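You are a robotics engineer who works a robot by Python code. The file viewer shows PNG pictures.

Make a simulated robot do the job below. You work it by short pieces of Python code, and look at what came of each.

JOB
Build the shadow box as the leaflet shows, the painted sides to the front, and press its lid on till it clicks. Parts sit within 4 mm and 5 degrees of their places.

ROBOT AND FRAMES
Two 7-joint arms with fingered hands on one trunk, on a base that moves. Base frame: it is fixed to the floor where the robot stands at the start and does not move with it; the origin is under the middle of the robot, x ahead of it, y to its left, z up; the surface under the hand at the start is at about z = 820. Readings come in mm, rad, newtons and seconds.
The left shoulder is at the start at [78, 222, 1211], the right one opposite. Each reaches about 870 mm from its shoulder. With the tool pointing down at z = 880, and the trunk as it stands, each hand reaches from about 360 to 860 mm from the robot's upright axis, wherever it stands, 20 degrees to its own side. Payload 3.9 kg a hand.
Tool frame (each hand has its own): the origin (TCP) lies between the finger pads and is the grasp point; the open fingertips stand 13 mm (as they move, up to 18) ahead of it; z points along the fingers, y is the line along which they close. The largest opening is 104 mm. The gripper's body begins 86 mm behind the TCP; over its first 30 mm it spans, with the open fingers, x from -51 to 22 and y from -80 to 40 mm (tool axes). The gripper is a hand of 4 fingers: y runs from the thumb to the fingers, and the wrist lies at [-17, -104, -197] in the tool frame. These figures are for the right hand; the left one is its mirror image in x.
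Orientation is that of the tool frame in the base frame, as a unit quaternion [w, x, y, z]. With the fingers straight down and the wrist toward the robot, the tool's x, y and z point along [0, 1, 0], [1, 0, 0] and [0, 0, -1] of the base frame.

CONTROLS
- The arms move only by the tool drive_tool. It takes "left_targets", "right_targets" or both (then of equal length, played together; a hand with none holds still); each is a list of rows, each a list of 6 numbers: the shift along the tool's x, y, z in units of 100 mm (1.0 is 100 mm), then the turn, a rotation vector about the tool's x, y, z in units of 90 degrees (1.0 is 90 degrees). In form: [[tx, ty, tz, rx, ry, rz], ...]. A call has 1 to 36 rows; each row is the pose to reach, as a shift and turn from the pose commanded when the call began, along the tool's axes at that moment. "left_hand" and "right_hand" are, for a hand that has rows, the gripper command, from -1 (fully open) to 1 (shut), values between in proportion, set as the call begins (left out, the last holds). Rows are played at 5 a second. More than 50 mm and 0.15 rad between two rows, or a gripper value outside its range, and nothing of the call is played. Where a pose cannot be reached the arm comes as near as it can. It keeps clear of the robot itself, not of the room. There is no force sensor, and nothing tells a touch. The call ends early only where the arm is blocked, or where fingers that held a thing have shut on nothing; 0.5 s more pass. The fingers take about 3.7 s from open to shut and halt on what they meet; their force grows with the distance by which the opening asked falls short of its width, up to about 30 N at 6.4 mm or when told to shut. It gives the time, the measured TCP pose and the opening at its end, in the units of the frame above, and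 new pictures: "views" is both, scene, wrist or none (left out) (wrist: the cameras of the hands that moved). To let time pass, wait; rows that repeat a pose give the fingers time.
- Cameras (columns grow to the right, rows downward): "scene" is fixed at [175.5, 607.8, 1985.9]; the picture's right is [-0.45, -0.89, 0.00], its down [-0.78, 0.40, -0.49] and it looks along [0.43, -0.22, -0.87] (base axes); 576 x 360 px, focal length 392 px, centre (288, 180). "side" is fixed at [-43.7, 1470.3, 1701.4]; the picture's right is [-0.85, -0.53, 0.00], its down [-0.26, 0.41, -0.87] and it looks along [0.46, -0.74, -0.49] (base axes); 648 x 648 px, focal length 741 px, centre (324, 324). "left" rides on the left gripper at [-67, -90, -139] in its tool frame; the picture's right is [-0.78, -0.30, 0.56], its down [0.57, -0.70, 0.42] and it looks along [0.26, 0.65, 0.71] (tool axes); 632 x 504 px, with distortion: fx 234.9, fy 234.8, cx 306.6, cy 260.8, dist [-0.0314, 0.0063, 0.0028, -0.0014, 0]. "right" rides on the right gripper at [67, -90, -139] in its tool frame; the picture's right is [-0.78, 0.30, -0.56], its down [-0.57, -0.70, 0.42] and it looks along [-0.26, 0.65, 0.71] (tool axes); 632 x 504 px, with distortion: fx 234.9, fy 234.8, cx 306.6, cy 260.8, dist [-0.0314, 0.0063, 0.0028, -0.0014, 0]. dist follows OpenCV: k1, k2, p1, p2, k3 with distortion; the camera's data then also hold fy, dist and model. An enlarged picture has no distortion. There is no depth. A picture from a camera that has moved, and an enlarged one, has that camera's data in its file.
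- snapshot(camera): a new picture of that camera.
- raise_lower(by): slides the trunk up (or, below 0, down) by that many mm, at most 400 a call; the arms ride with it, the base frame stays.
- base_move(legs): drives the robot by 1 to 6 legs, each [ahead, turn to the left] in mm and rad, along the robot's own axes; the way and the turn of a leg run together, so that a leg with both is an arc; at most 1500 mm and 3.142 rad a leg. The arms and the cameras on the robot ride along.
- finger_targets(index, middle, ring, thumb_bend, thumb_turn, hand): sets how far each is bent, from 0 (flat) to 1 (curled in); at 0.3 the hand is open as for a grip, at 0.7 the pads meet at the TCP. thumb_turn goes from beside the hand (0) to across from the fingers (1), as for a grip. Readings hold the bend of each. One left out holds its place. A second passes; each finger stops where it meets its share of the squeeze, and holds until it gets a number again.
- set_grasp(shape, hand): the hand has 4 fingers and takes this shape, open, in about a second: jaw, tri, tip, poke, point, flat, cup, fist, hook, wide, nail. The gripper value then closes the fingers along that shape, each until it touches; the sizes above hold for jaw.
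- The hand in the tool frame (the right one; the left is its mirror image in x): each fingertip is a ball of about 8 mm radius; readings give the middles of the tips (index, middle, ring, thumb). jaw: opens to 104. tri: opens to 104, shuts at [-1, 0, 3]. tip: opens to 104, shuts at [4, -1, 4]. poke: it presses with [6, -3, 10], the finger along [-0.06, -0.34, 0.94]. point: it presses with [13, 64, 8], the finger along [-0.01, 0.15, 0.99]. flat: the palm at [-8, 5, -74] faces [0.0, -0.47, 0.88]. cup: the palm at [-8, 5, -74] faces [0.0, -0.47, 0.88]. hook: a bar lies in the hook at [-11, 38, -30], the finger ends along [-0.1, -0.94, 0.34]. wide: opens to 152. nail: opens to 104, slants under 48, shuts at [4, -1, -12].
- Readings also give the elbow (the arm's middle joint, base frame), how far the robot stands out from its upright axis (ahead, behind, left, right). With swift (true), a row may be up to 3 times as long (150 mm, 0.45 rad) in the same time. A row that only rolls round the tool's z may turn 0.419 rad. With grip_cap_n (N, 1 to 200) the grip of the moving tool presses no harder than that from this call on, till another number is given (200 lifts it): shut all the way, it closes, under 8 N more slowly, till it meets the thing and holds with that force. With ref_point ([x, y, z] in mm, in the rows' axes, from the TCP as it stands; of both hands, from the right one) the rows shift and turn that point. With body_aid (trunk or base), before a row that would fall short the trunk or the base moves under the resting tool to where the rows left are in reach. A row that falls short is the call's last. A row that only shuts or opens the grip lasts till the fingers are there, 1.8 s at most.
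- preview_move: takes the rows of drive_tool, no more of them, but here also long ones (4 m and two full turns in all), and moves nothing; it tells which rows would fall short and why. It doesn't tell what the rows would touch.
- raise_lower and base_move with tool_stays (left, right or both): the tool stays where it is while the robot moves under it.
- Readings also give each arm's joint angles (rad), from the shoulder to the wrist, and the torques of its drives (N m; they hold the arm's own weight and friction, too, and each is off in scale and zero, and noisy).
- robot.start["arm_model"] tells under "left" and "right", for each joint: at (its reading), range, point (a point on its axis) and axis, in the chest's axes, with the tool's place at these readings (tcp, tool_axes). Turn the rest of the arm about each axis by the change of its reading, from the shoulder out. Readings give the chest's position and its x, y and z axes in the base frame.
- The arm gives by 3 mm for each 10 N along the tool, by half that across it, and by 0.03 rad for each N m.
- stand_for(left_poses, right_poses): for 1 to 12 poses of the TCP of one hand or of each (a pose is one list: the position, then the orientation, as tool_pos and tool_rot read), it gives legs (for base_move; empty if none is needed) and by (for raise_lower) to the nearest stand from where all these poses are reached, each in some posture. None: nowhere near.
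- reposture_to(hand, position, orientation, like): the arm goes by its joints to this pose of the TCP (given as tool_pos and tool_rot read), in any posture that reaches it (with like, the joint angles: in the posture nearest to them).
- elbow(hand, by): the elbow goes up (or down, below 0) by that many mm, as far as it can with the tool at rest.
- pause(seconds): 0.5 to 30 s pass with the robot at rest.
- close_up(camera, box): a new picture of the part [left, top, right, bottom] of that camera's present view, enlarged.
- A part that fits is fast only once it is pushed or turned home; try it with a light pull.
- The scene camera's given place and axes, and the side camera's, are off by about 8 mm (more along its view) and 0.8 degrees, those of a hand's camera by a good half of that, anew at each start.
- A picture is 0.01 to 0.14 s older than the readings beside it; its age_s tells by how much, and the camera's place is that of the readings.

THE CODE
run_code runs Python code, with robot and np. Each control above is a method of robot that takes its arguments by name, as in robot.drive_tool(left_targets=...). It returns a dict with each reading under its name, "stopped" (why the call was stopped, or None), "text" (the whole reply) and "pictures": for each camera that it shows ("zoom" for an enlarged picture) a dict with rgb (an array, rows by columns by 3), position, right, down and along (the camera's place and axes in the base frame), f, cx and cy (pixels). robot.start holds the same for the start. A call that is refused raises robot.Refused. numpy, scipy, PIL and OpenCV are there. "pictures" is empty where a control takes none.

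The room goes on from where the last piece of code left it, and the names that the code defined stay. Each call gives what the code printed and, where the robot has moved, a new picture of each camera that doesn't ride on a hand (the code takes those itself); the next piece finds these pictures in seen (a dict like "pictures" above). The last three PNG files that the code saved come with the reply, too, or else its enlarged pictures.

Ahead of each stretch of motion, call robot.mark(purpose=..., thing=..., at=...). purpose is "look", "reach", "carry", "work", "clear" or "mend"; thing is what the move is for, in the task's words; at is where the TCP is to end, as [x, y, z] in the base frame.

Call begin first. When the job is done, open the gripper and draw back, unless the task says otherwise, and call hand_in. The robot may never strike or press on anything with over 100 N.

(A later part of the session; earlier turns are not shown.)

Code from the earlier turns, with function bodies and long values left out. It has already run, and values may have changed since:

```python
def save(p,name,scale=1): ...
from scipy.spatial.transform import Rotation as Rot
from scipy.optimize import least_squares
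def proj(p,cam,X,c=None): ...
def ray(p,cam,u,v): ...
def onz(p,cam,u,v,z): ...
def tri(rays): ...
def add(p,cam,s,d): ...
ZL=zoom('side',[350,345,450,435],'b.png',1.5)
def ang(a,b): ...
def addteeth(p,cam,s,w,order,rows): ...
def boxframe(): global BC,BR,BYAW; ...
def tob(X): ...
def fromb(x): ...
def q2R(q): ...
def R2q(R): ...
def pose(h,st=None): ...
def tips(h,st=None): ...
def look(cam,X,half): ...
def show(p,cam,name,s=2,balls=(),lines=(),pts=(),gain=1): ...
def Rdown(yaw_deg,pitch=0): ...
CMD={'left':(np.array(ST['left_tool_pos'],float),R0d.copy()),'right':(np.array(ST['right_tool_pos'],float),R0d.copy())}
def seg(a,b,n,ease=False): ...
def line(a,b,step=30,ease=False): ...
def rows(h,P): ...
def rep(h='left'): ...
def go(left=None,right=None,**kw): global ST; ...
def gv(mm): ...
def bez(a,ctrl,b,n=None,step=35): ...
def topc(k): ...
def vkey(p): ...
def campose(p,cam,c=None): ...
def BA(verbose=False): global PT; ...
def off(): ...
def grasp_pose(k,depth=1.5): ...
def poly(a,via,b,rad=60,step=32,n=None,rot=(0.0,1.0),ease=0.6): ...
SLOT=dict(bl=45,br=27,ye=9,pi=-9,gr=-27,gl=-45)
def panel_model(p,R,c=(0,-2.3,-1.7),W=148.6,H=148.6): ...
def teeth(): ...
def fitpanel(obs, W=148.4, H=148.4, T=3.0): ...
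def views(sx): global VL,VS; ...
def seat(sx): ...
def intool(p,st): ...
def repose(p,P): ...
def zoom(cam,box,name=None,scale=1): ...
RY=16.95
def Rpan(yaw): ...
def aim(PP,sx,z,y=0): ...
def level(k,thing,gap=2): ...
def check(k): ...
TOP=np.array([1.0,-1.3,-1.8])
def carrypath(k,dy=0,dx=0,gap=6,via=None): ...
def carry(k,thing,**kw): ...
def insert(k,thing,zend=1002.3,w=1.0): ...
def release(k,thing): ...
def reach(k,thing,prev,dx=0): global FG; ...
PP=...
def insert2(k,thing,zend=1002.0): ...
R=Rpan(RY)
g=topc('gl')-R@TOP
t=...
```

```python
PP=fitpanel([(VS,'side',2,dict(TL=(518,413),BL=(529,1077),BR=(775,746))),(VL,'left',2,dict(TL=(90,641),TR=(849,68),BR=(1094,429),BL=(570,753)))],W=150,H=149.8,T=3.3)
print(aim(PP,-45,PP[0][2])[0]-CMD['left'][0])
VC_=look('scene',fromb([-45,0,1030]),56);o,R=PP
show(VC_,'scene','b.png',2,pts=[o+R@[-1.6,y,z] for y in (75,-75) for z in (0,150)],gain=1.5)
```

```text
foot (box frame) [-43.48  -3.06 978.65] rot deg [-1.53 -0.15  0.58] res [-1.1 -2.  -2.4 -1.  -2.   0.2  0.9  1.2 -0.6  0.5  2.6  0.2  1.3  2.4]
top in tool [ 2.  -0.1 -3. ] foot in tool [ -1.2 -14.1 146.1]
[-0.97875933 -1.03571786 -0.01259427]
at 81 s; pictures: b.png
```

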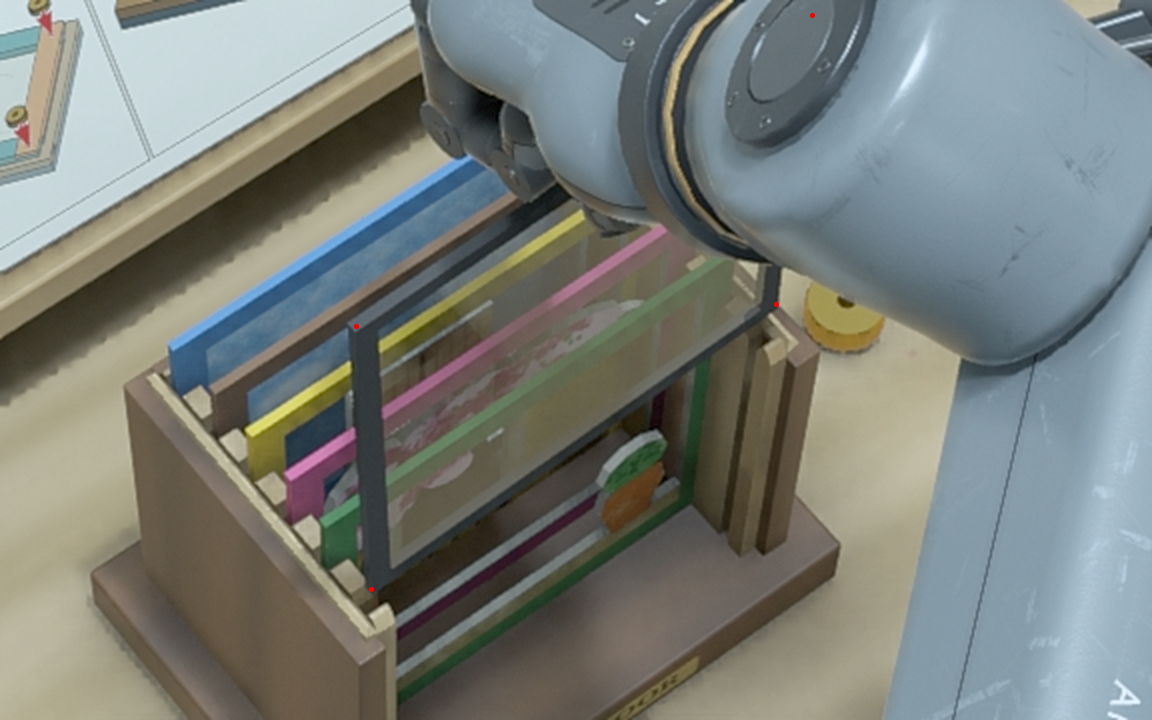

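```python
def fitpanel2(obs,W=149.5,H=149.6,T=3.0):
    C=dict(TL=[-T/2,W/2,H],TR=[-T/2,-W/2,H],BL=[-T/2,W/2,0],BR=[-T/2,-W/2,0])
    def res(x):
        R=BR@Rot.from_rotvec(x[3:6]).as_matrix();r=[]
        for p,cam,s,d in obs:
            for n,uv in d.items():
                X=fromb(x[:3])+R@C[n] if n in C else PT[n]
                r+=list(proj(p,cam,X-(x[6:] if cam=='left' else 0))[0]-np.array(uv)/s)
        return np.r_[r,x[6:]*0.5]
    s=least_squares(res,np.r_[tob(pose('left')[0])-[0,0,147],np.zeros(6)],x_scale=[1,1,1,.01,.01,.01,1,1,1])
    print('foot',s.x[:3].round(2),'rot deg',np.degrees(s.x[3:6]).round(2),'hand off',s.x[6:].round(1),'res',np.round(s.fun,1))
    return fromb(s.x[:3]),BR@Rot.from_rotvec(s.x[3:6]).as_matrix()
PP=fitpanel2([(VS,'side',2,dict(TL=(518,413),BL=(529,1077),BR=(775,746))),(VL,'left',2,dict(TL=(90,641),TR=(849,68),BR=(1094,429),BL=(570,753))),(VC_,'scene',2,dict(TL=(357,328),BL=(376,592),BR=(780,307)))],W=150,H=149.8,T=3.3)
level('gl','glass pane',gap=2.5)
```

```text
foot [-44.16  -3.47 978.15] rot deg [-1.55 -0.24  0.39] hand off [-1.2 -0.7 -0.6] res [ 0.8 -0.9 -1.1 -0.2  0.3  1.1  0.3 -0.4 -1.5  0.2  1.8 -0.5  0.4  0.8  1.1  0.5 -1.1 -0.5 -0.3 -0.2 -0.6 -0.4 -0.3]
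left t 81.7 stopped None pos [ 651.1  305.6 1119. ] err [-0.3  0.5 -0.3] rot err deg [-0.22  0.09  0.02] open 0.0 
 tips [[-7.2, 6.1, 3.9], [10.9, 5.5, 5.1], [29.7, -3.5, -63.4], [-0.4, -7.7, 3.0]] bend [0.7, 0.7, 1.0, 0.7, 1.0] 
 torq [13.44, 6.36, 10.67, -1.35, -1.43, 0.61, 0.11] q [1.138, 1.443, -0.977, 1.922, 1.086, -1.169, 0.984]
at 82 s; pictures: scene, side, a.png, b.png
```

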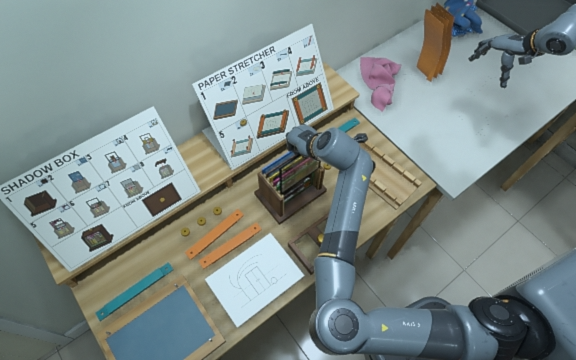

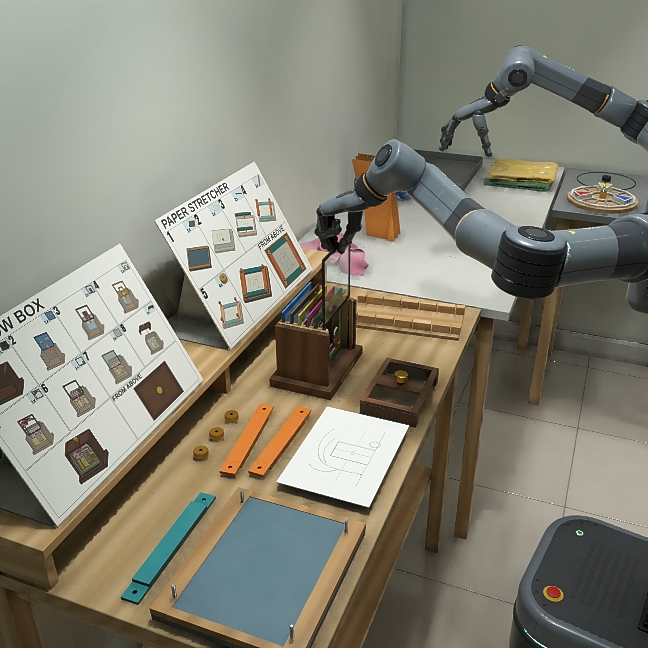

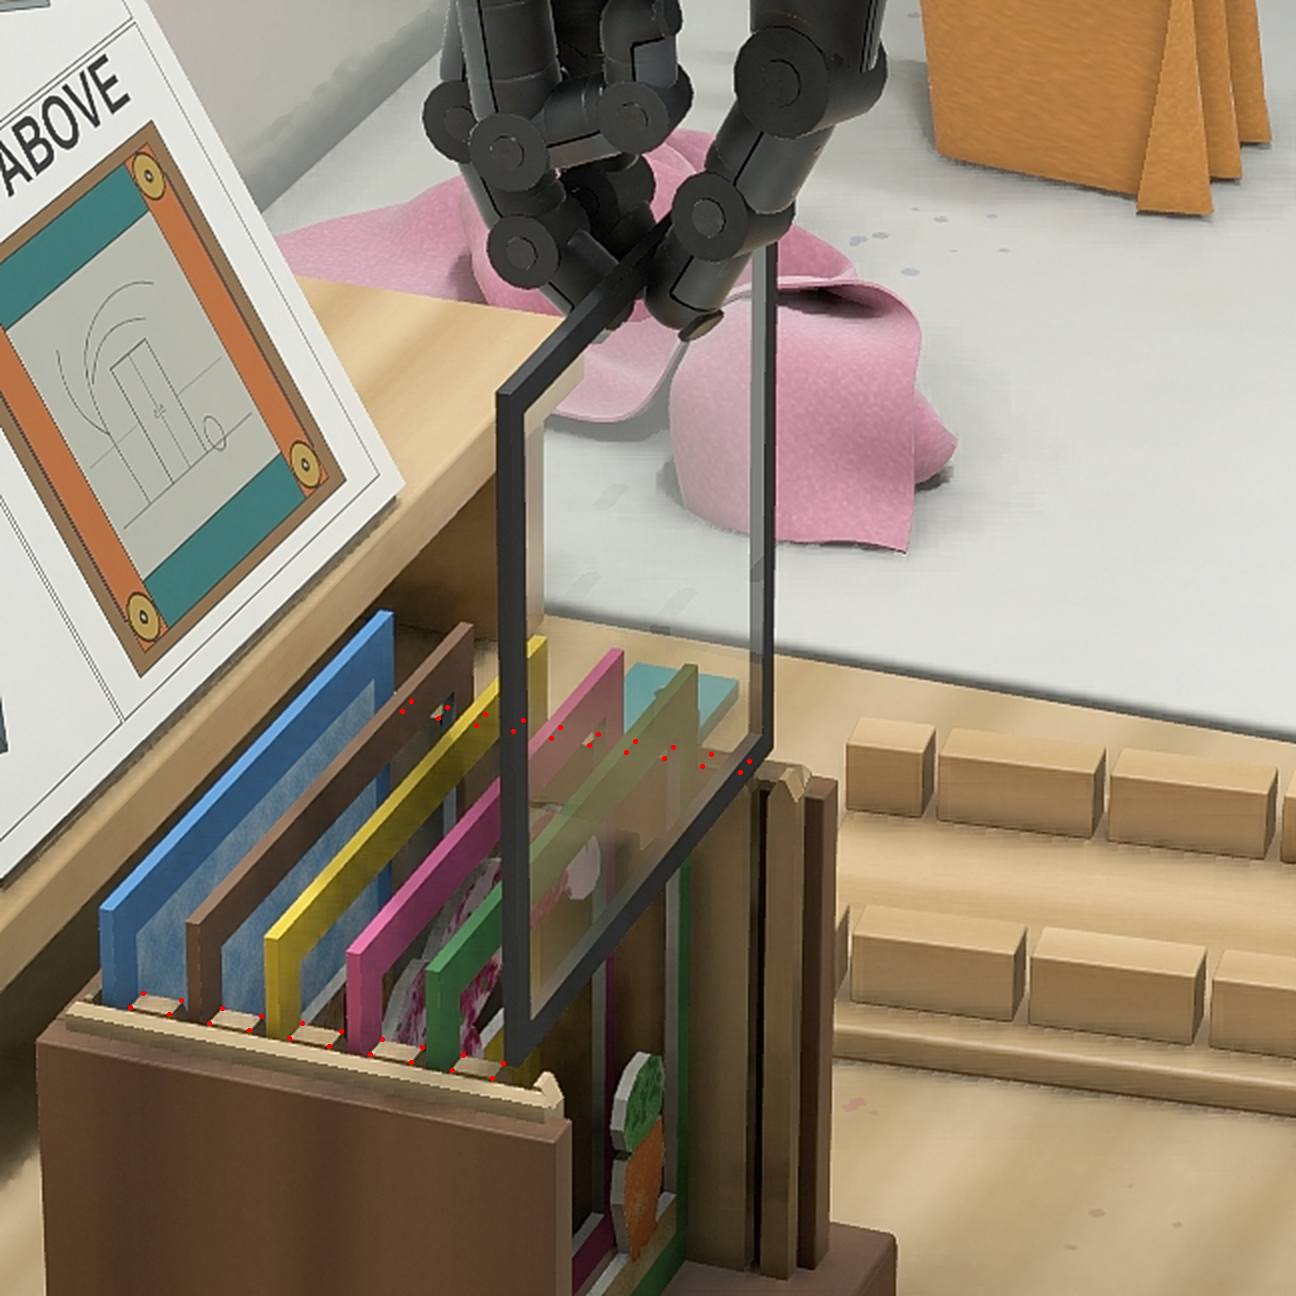

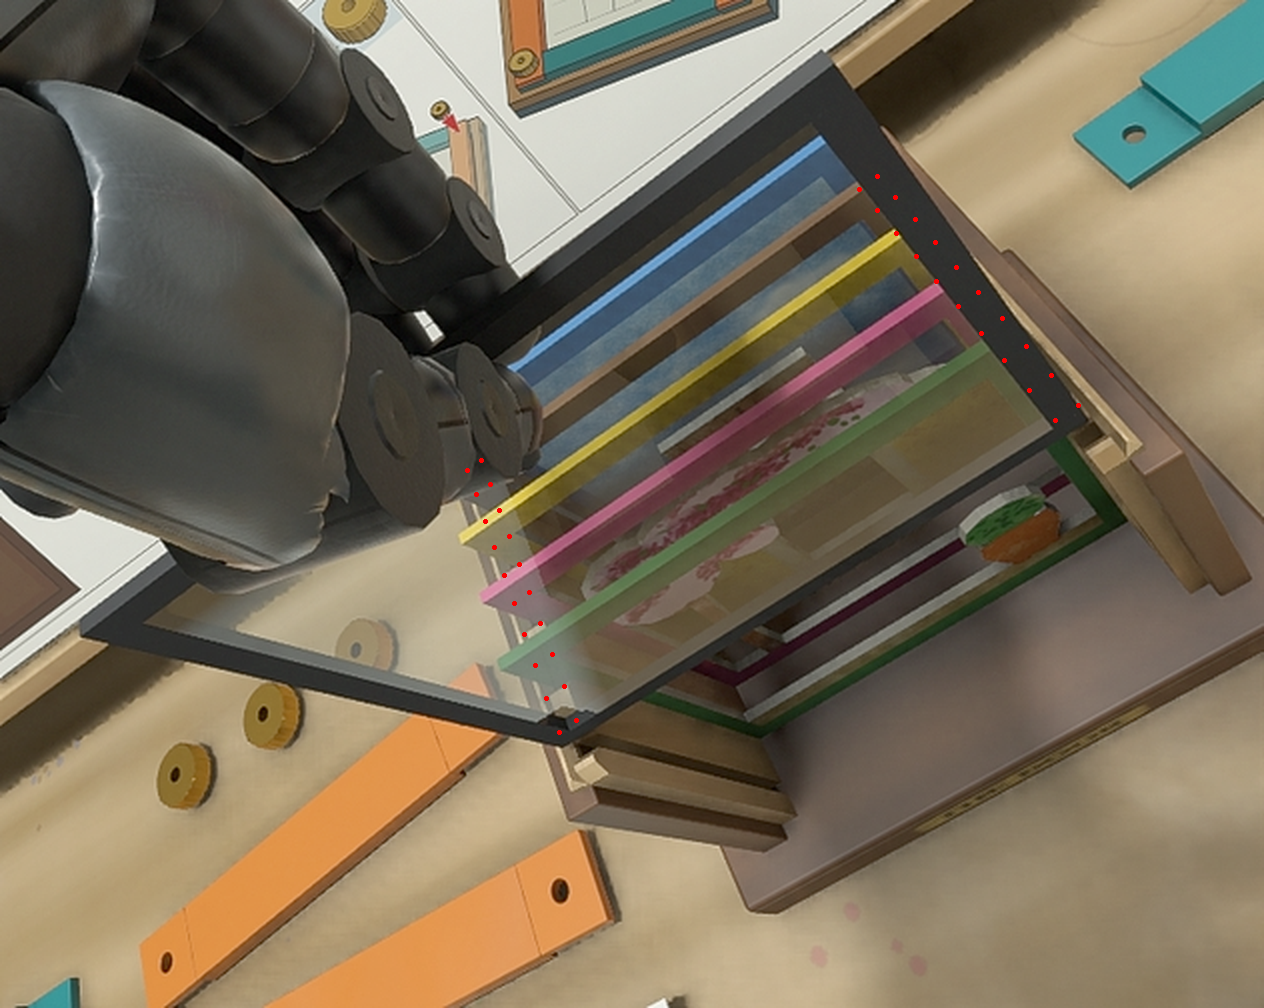

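```python
PP=fitpanel2([(VS,'side',2,dict(TL=(512,395),BL=(520,1066),BR=(773,747))),(VL,'left',2,dict(TL=(80,636),TR=(834,63),BR=(1082,421),BL=(560,746)))],W=150,H=149.8,T=3.3)
if not insert('gl','glass pane',zend=1001.5,w=0.7): check('gl')
```

```text
foot [-43.9   -0.59 974.04] rot deg [-0.28 -0.12 -0.07] hand off [-0.5 -0.8  0.5] res [ 1.4 -0.8 -1.1 -0.3 -0.5  1.4  0.  -0.4 -1.4  0.4  2.  -0.4  0.4  0.3 -0.3 -0.4  0.2]
left t 84.4 stopped None pos [ 650.5  304.7 1000.3] err [-0.4 -0.2 -1.2] rot err deg [-0.02  0.4  -0.07] open 0.0 
 tips [[-7.2, 6.1, 3.9], [10.9, 5.5, 5.1], [29.7, -3.5, -63.4], [-0.5, -8.0, 3.5]] bend [0.7, 0.71, 1.0, 0.7, 1.0] 
 torq [13.3, 7.78, 10.67, -0.18, -1.37, 0.51, 0.11] q [0.969, 1.384, -1.098, 1.916, 0.838, -0.997, 1.131]
at 84 s; pictures: scene, side, c.png
```

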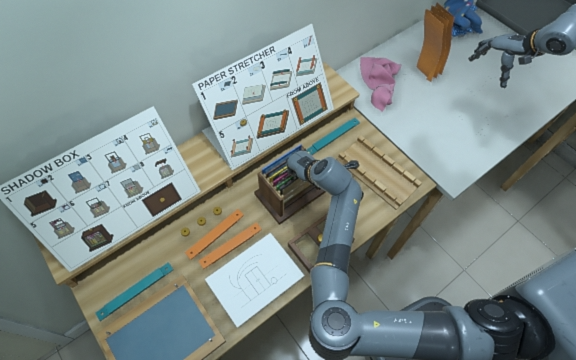

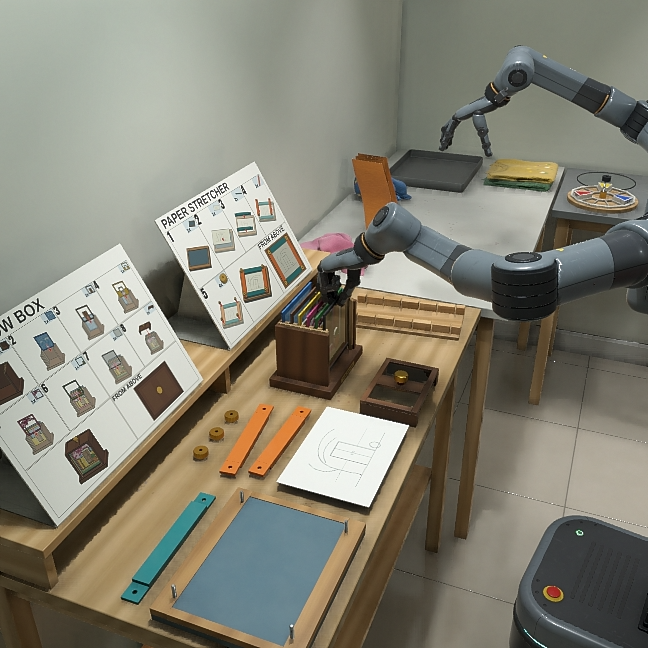

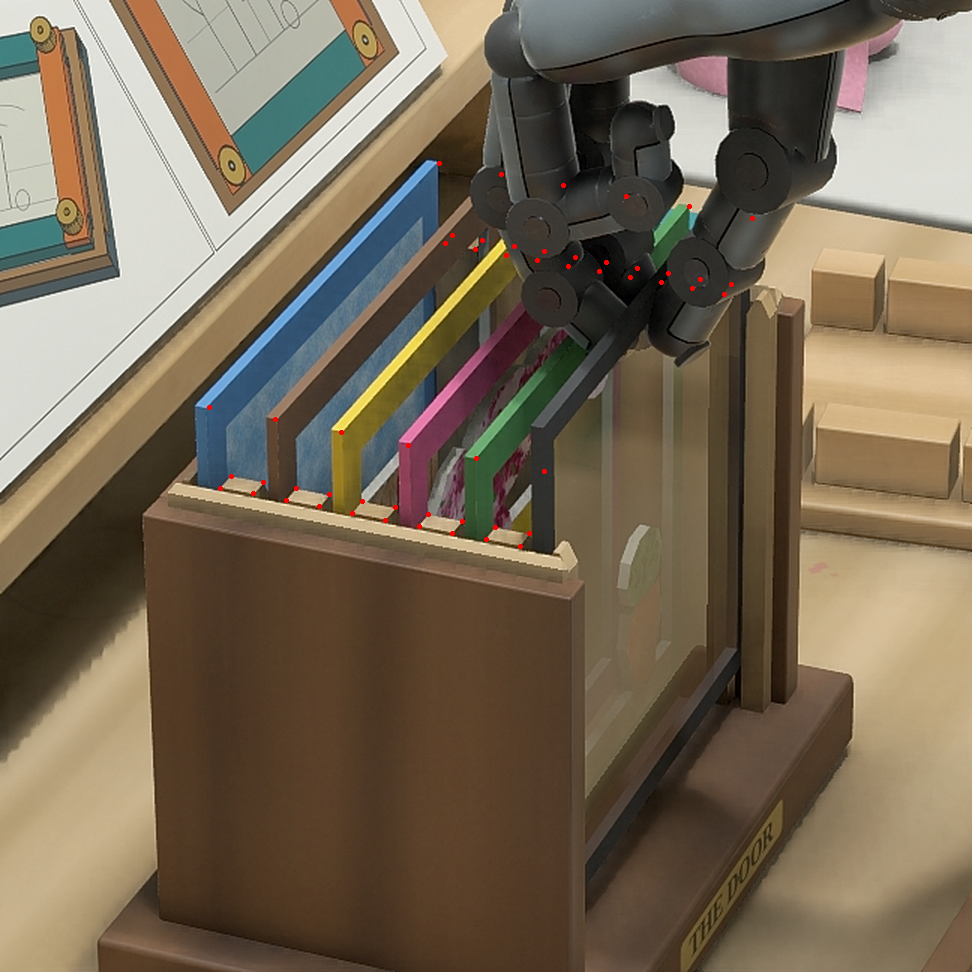

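```python
LID={n:PT[n] for n in PT if n.startswith('lid')}
LC=np.mean([PT[n] for n in ('lidJ1','lidJ2','lidJ3','lidJ4')],0);d=(PT['lidJ1']-PT['lidJ2'])+(PT['lidJ4']-PT['lidJ3']);LYAW=np.degrees(np.arctan2(d[1],d[0]))-90
LRm=Rot.from_euler('z',LYAW,degrees=True).as_matrix();print(LC,LYAW)
LM={n:(PT[n]-LC)@LRm for n in list(LID)+['knob']}
for n in LM: print(n,LM[n].round(1))
for n in ('wLF','wLB','wRF','wRB'): print(n,tob(PT[n]).round(1))
def circ(c,r): return [np.array(c)+[r*np.cos(t),r*np.sin(t),0] for t in np.linspace(0,6.283,50)]
box=lambda z:[LC+LRm@[x,y,z] for x,y in [(58,85.6),(58,-85.6),(-58,-85.6),(-58,85.6),(58,85.6)]]
show(ZL,'side','a.png',2,lines=[circ(LC+[0,0,22],14),circ(LC+[0,0,10],14),circ(LC,8),box(0),box(-35)],gain=1.8)
Rl=Rdown(LYAW,-2);g=LC+[0,0,16.5]-Rl@[0.8,0.8,3.3];print(g)
c,Rc=CMD['left'];pre=[(c+[0,0,0.5],Rc),(c+[0,0,2],Rc),(c+[0,0,6],Rc)]
PLID=pre+poly(pre[-1],[[c[0],c[1],1042],[g[0]+5,g[1],1030]],(g,Rl),rad=[22,80],step=26,rot=(0.15,0.7),ease=0.9)
print(np.array([p for p,_ in PLID]).round().tolist())
print(robot.preview_move(left_targets=rows('left',PLID+[(g+[0,0,200],Rl),(fromb([0,0,1070]),Rl),(fromb([0,0,1010]),Rl)]))['text'])
```

```text
[492.45474147 314.06789833 854.26897232] 9.886807662657745
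lidBL [58.  85.3 -0.1]
lidBR [ 57.8 -85.4   0.4]
lidFL [-57.9  85.   -0.6]
lidFR [-58.  -85.3   0.3]
lidJ1 [47.  85.1 -0.2]
lidJ2 [ 47.  -85.2   0.4]
lidJ3 [-47.  -85.1   0.3]
lidJ4 [-47.   85.2  -0.5]
knob [-0.  -0.  23.9]
wLF [-57.8  84.8 964.1]
wLB [ 57.   85.9 964.2]
wRF [-57.9 -85.5 964.4]
wRB [ 56.9 -85.7 964.7]
[491.69100632 313.12272641 874.03904245]
[[651.0, 305.0, 1002.0], [651.0, 305.0, 1004.0], [651.0, 305.0, 1008.0], [651.0, 305.0, 1016.0], [648.0, 305.0, 1033.0], [625.0, 306.0, 1040.0], [594.0, 308.0, 1038.0], [559.0, 310.0, 1034.0], [525.0, 312.0, 1020.0], [502.0, 313.0, 991.0], [495.0, 313.0, 957.0], [493.0, 313.0, 925.0], [493.0, 313.0, 900.0], [492.0, 313.0, 882.0], [492.0, 313.0, 874.0]]
every row is in reach
left fingertips at the last pose, as now bent (base frame): [[701.0, 309.0, 1007.0], [698.0, 326.0, 1007.0], [683.0, 343.0, 1074.0], [686.0, 312.0, 1007.0]]
at 84 s; pictures: scene, side, a.png
```

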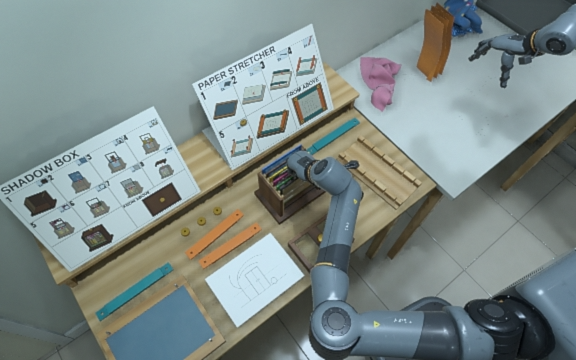

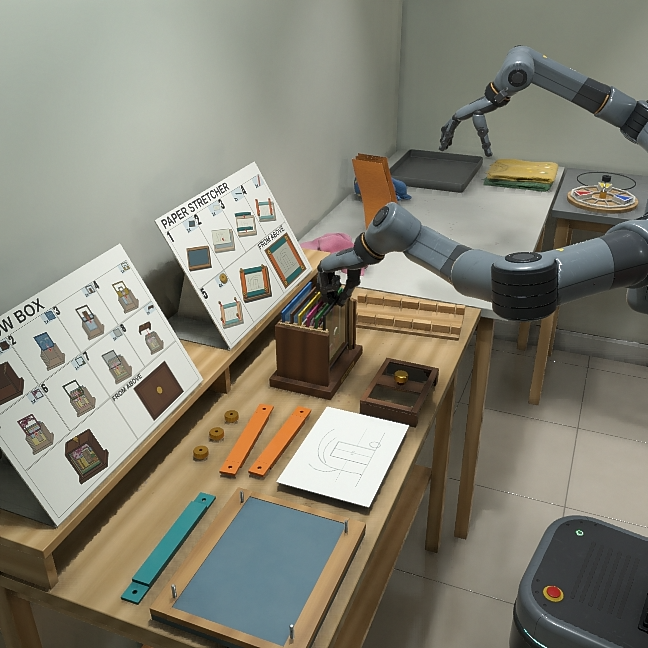

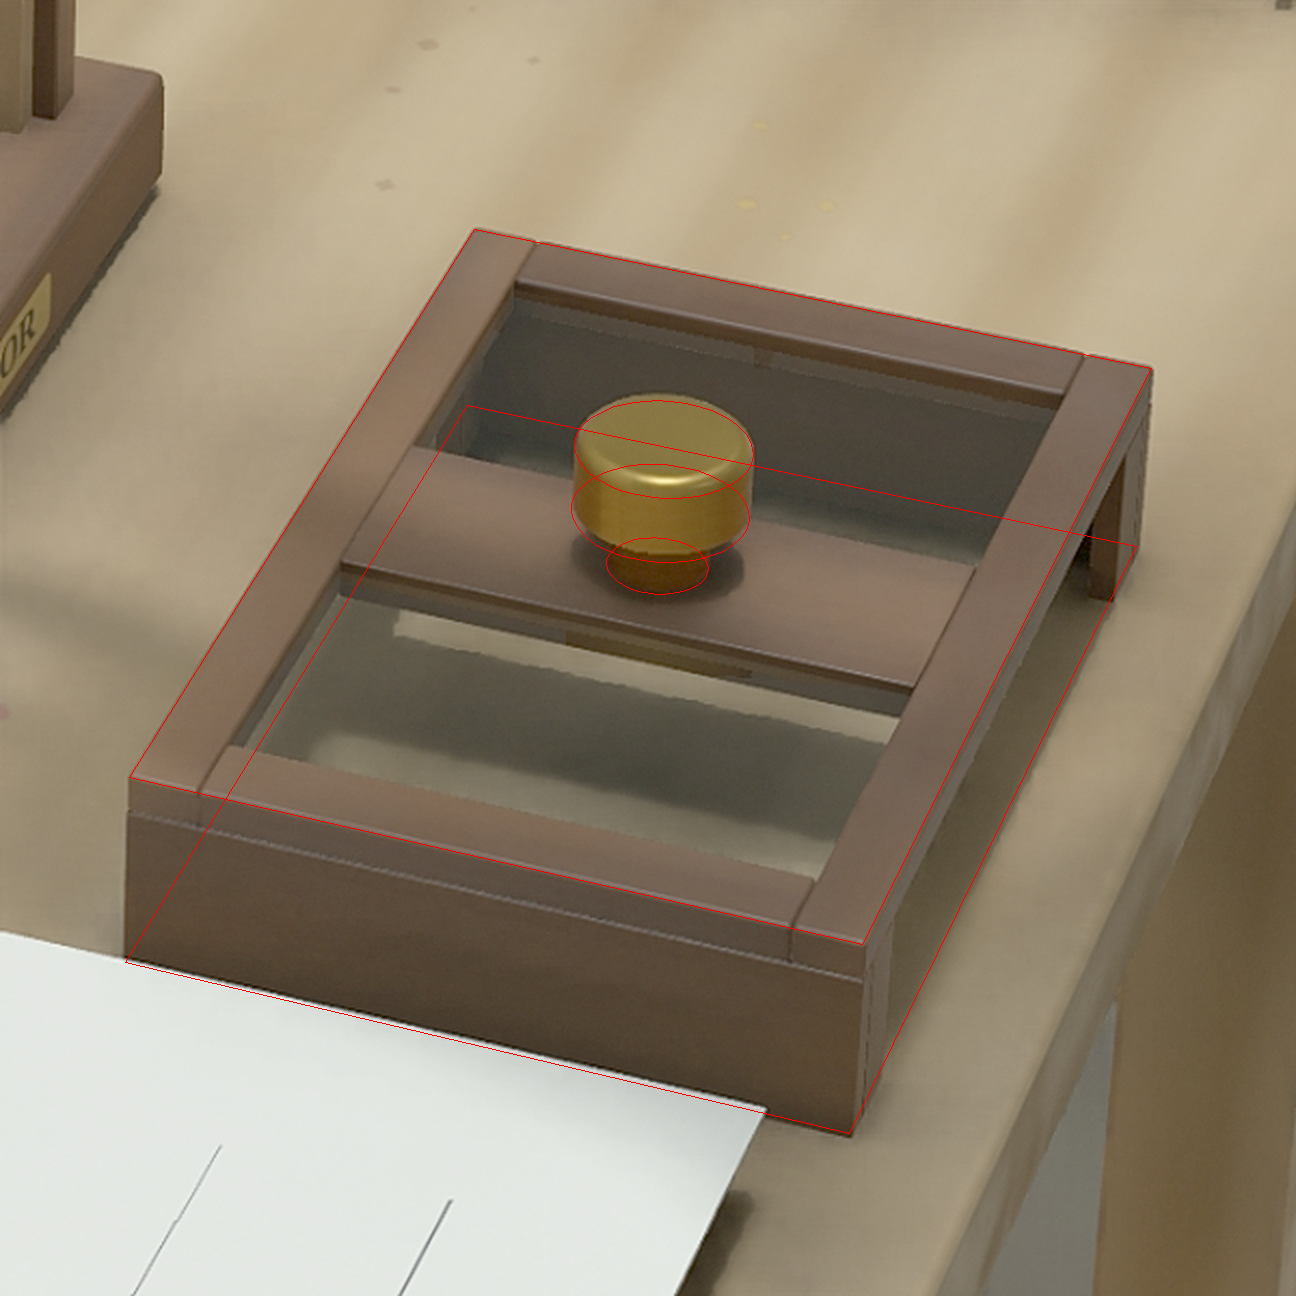

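```python
robot.mark(purpose='reach',thing='lid',at=g.round(1).tolist())
go(PLID,left_hand=gv(46))
check('gl')
F=look('side',LC+[0,0,20],54);show(F,'side','a.png',1.5,lines=[box(0)],gain=1.6)
FG=look('left',LC+[0,-10,0],160);show(FG,'left','b.png',2,lines=[box(0),circ(LC+[0,0,22],14)],gain=1.4)
```

```text
left t 89.0 stopped None pos [492.2 313.3 873.7] err [ 0.5  0.2 -0.3] rot err deg [-0.25 -0.05 -0.07] open 45.4 
 tips [[-10.3, 30.8, 4.8], [11.1, 31.2, 3.9], [30.3, -7.3, -54.5], [-0.3, -32.3, 3.8]] bend [0.52, 0.52, 0.95, 0.53, 1.0] 
 torq [7.58, 7.98, 7.9, 1.31, -1.05, 0.01, 0.12] q [0.567, 1.651, -1.227, 2.276, 0.323, -0.822, 1.625]
at 89 s; pictures: scene, side, c.png, a.png, b.png
```

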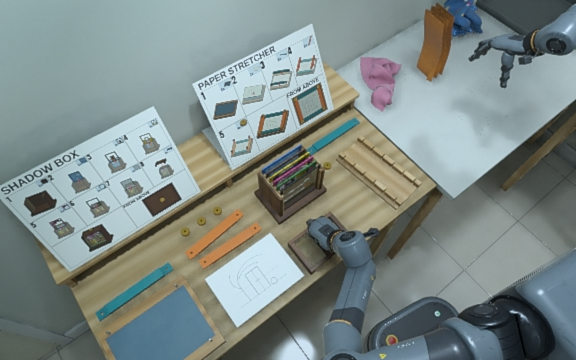

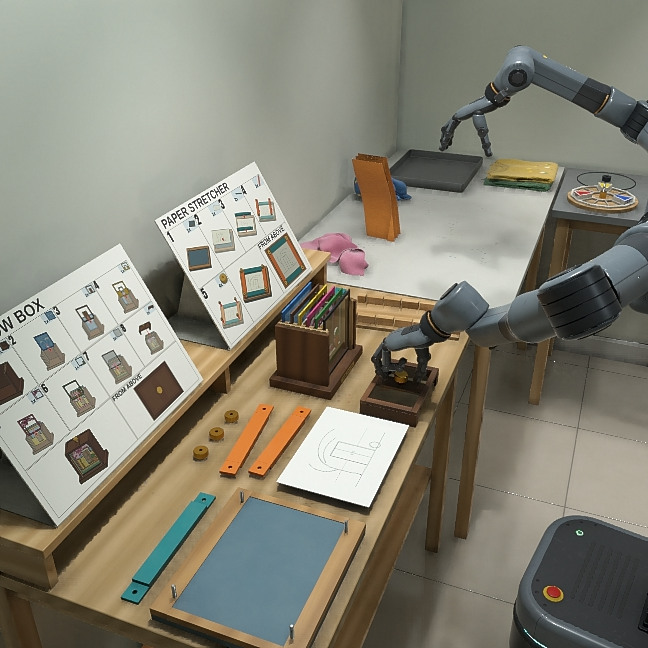

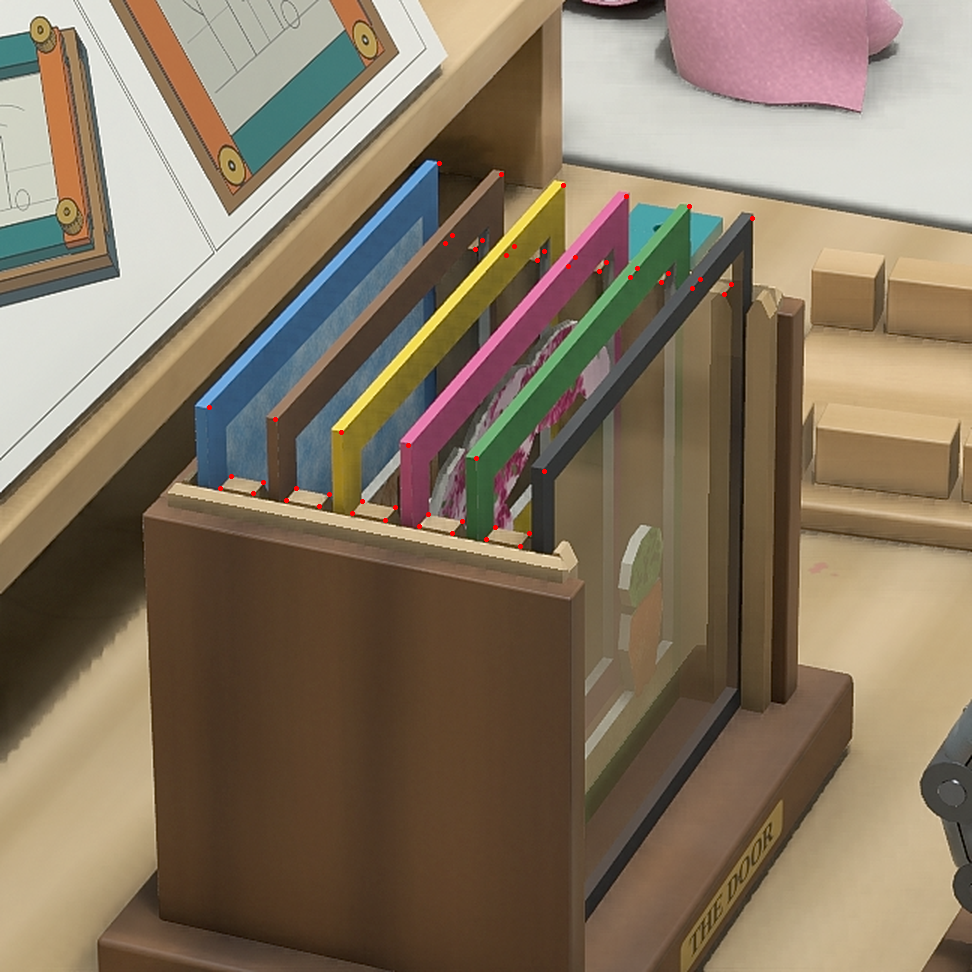

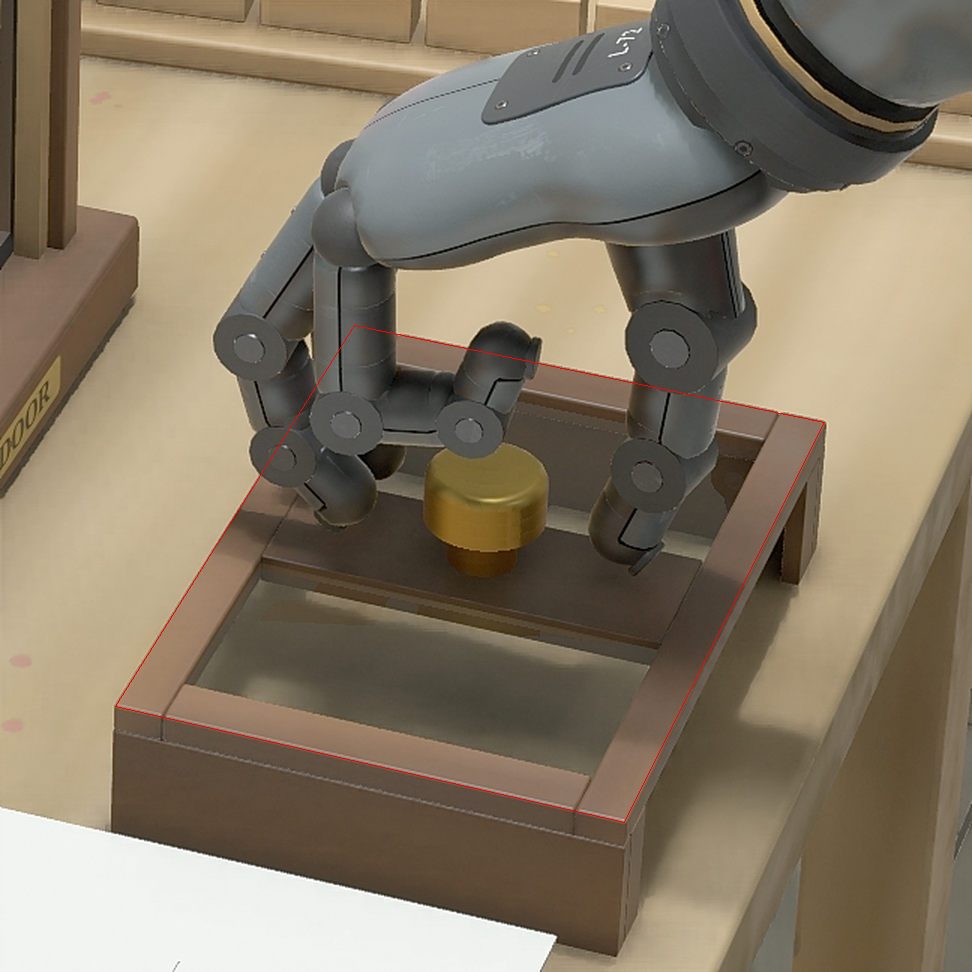

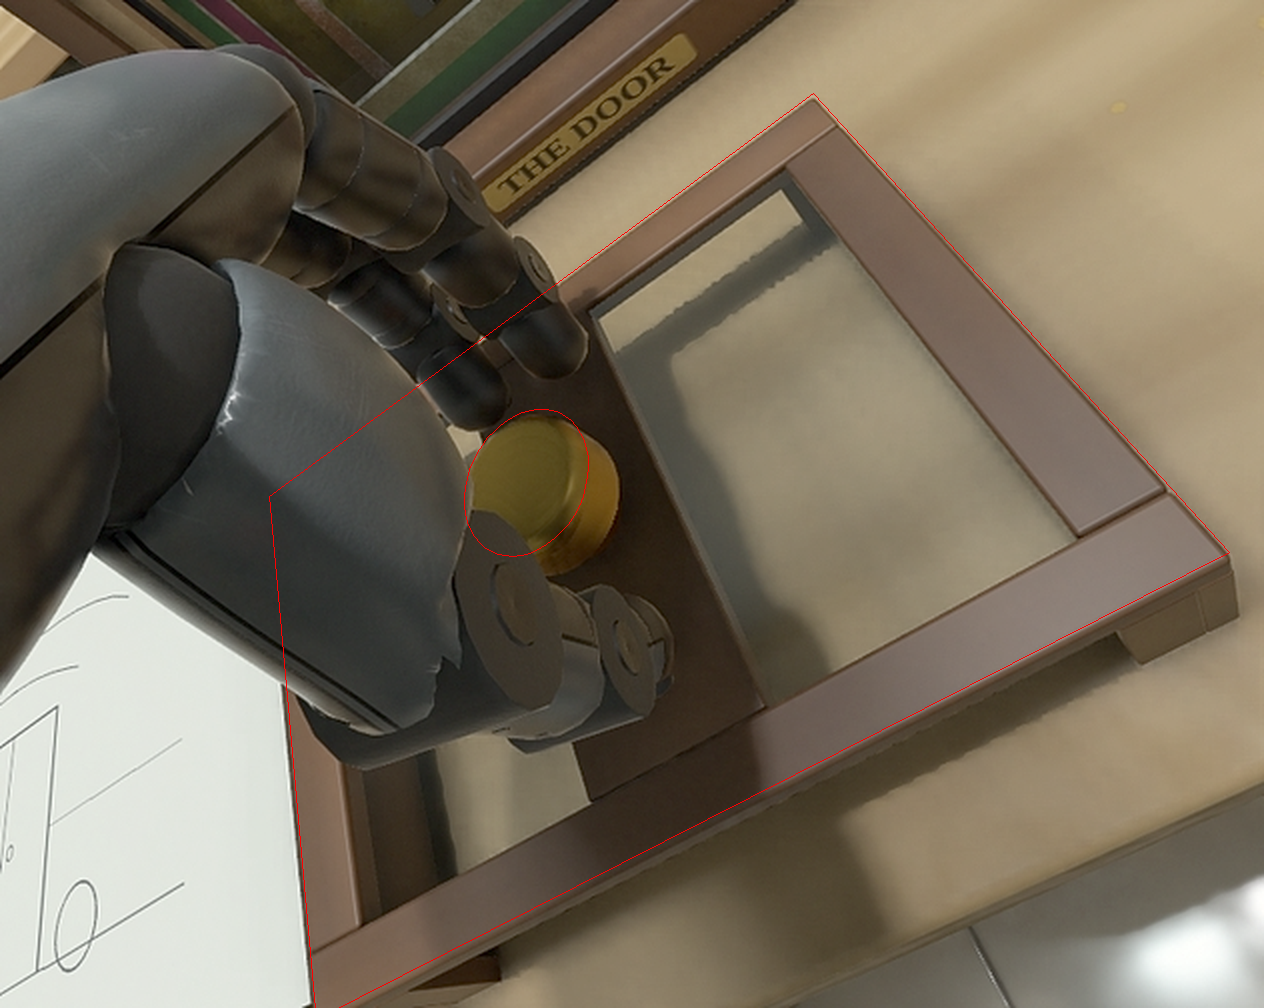

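```python
go([CMD['left']],left_hand=1,grip_cap_n=24)
F=look('side',LC+[0,0,20],54);show(F,'side','a.png',1.5,lines=[box(0)],gain=1.6)
FG=look('left',LC+[0,-10,0],160);show(FG,'left','b.png',2,lines=[box(0),circ(LC+[0,0,22],14)],gain=1.4)
```

```text
left t 90.7 stopped None pos [492.6 313.1 876.4] err [ 0.9 -0.   2.4] rot err deg [-0.25 -0.06  0.01] open 14.3 
 tips [[-8.0, 12.0, 4.8], [11.0, 15.5, 3.7], [30.1, -6.8, -57.4], [2.0, -21.4, 3.2]] bend [0.66, 0.64, 0.98, 0.61, 1.0] 
 torq [7.51, 8.86, 7.72, 1.0, -0.97, -0.09, 0.05] q [0.567, 1.653, -1.225, 2.276, 0.323, -0.822, 1.627]
at 91 s; pictures: scene, side, a.png, b.png
```

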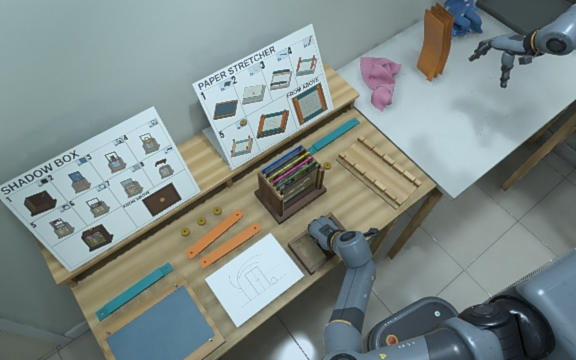

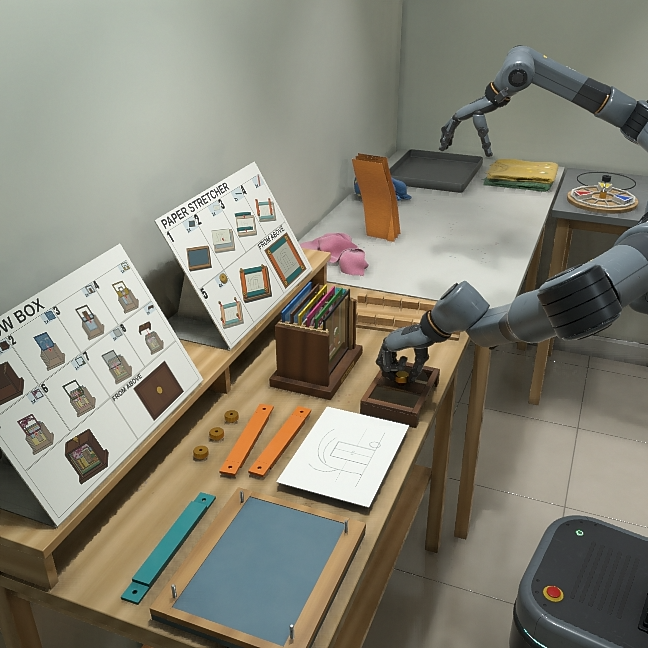

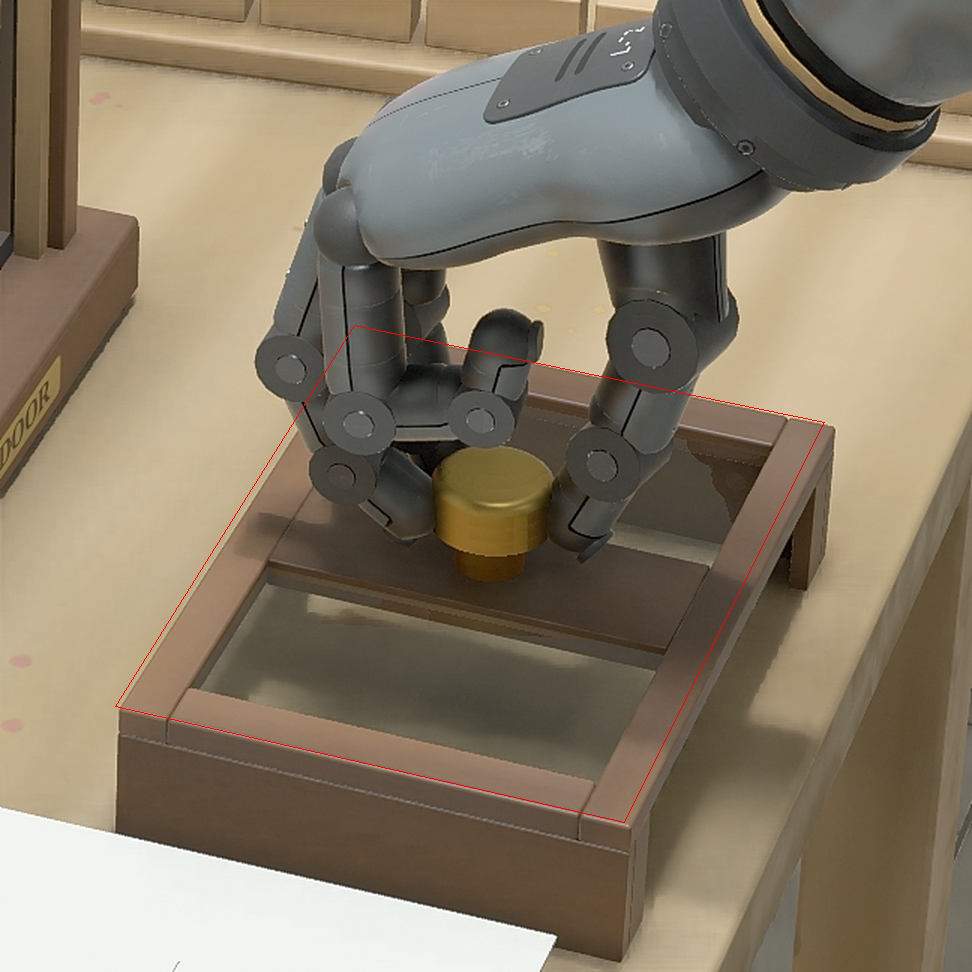

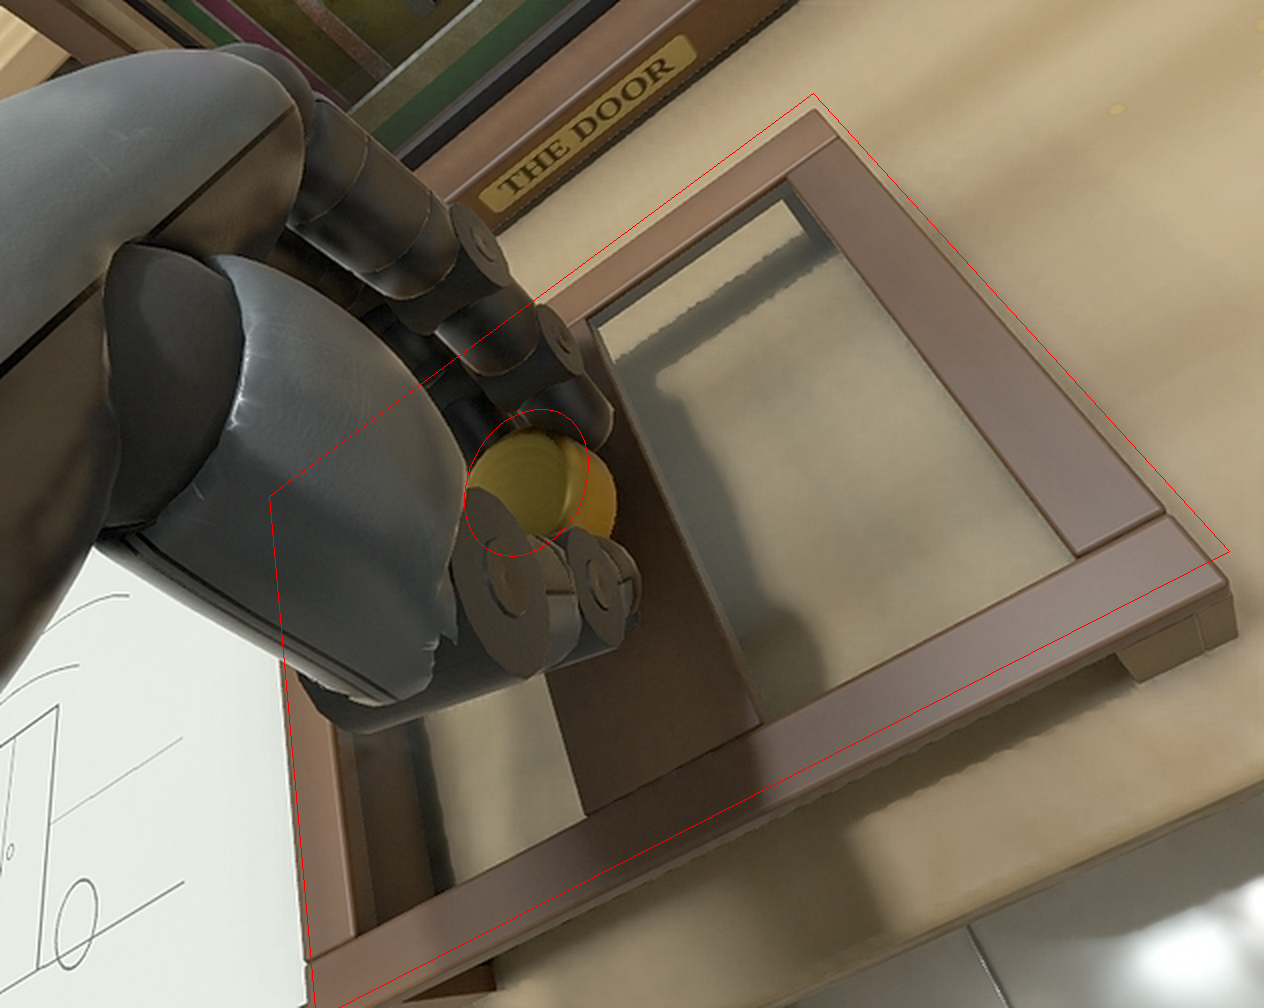

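```python
c,Rc=CMD['left'];lc=LC+[-2.6,0.9,0]
dR=Rot.from_euler('z',np.degrees(BYAW)-LYAW+0.2,degrees=True).as_matrix()
h=fromb([0,0,1032])+dR@(c-lc)
robot.mark(purpose='carry',thing='lid',at=h.round(1).tolist())
P=poly(CMD['left'],[[c[0],c[1],1078],[h[0],h[1],1078]],(h,dR@Rc),rad=[75,40],step=24,rot=(0.3,0.8),ease=0.9)
go(P)
LMd={'BL':[58,85.3,0],'BR':[58,-85.3,0],'FL':[-58,85.3,0],'FR':[-58,-85.3,0],'J1':[47,85.2,0],'J2':[47,-85.2,0],'J3':[-47,-85.2,0],'J4':[-47,85.2,0],'BLb':[58,85.6,-35.3],'FLb':[-58,85.6,-35.3],'FRb':[-58,-85.6,-35.3]}
def lidviews(z):
    global VS,VL,VC_
    out=lambda z:[fromb([x,y,z]) for x,y in [(58,85.6),(58,-85.6),(-58,-85.6),(-58,85.6)]]
    pts=out(z)+out(964.3)
    VS=look('side',fromb([0,0,z-25]),54);show(VS,'side','a.png',2,pts=pts,gain=1.7)
    VL=look('left',fromb([-10,-10,z-10]),175);show(VL,'left','b.png',2,pts=pts,gain=1.5)
    VC_=look('scene',fromb([0,0,z-35]),52);show(VC_,'scene','c.png',2,pts=pts,gain=1.6)
lidviews(1032)
```

```text
left t 94.9 stopped None pos [ 694.6  312.8 1051.8] err [-1.4 -0.2  0. ] rot err deg [-0.02  0.05 -0.09] open 12.9 
 tips [[-7.4, 12.7, 3.5], [11.0, 15.5, 3.7], [29.3, -5.1, -64.3], [0.2, -20.1, 3.6]] bend [0.66, 0.64, 1.0, 0.61, 1.0] 
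 torq [15.95, 7.5, 11.01, -0.12, -1.34, 0.57, 0.08] q [1.094, 1.255, -1.021, 1.691, 1.012, -1.134, 0.965]
at 95 s; pictures: scene, side, a.png, b.png, c.png
```

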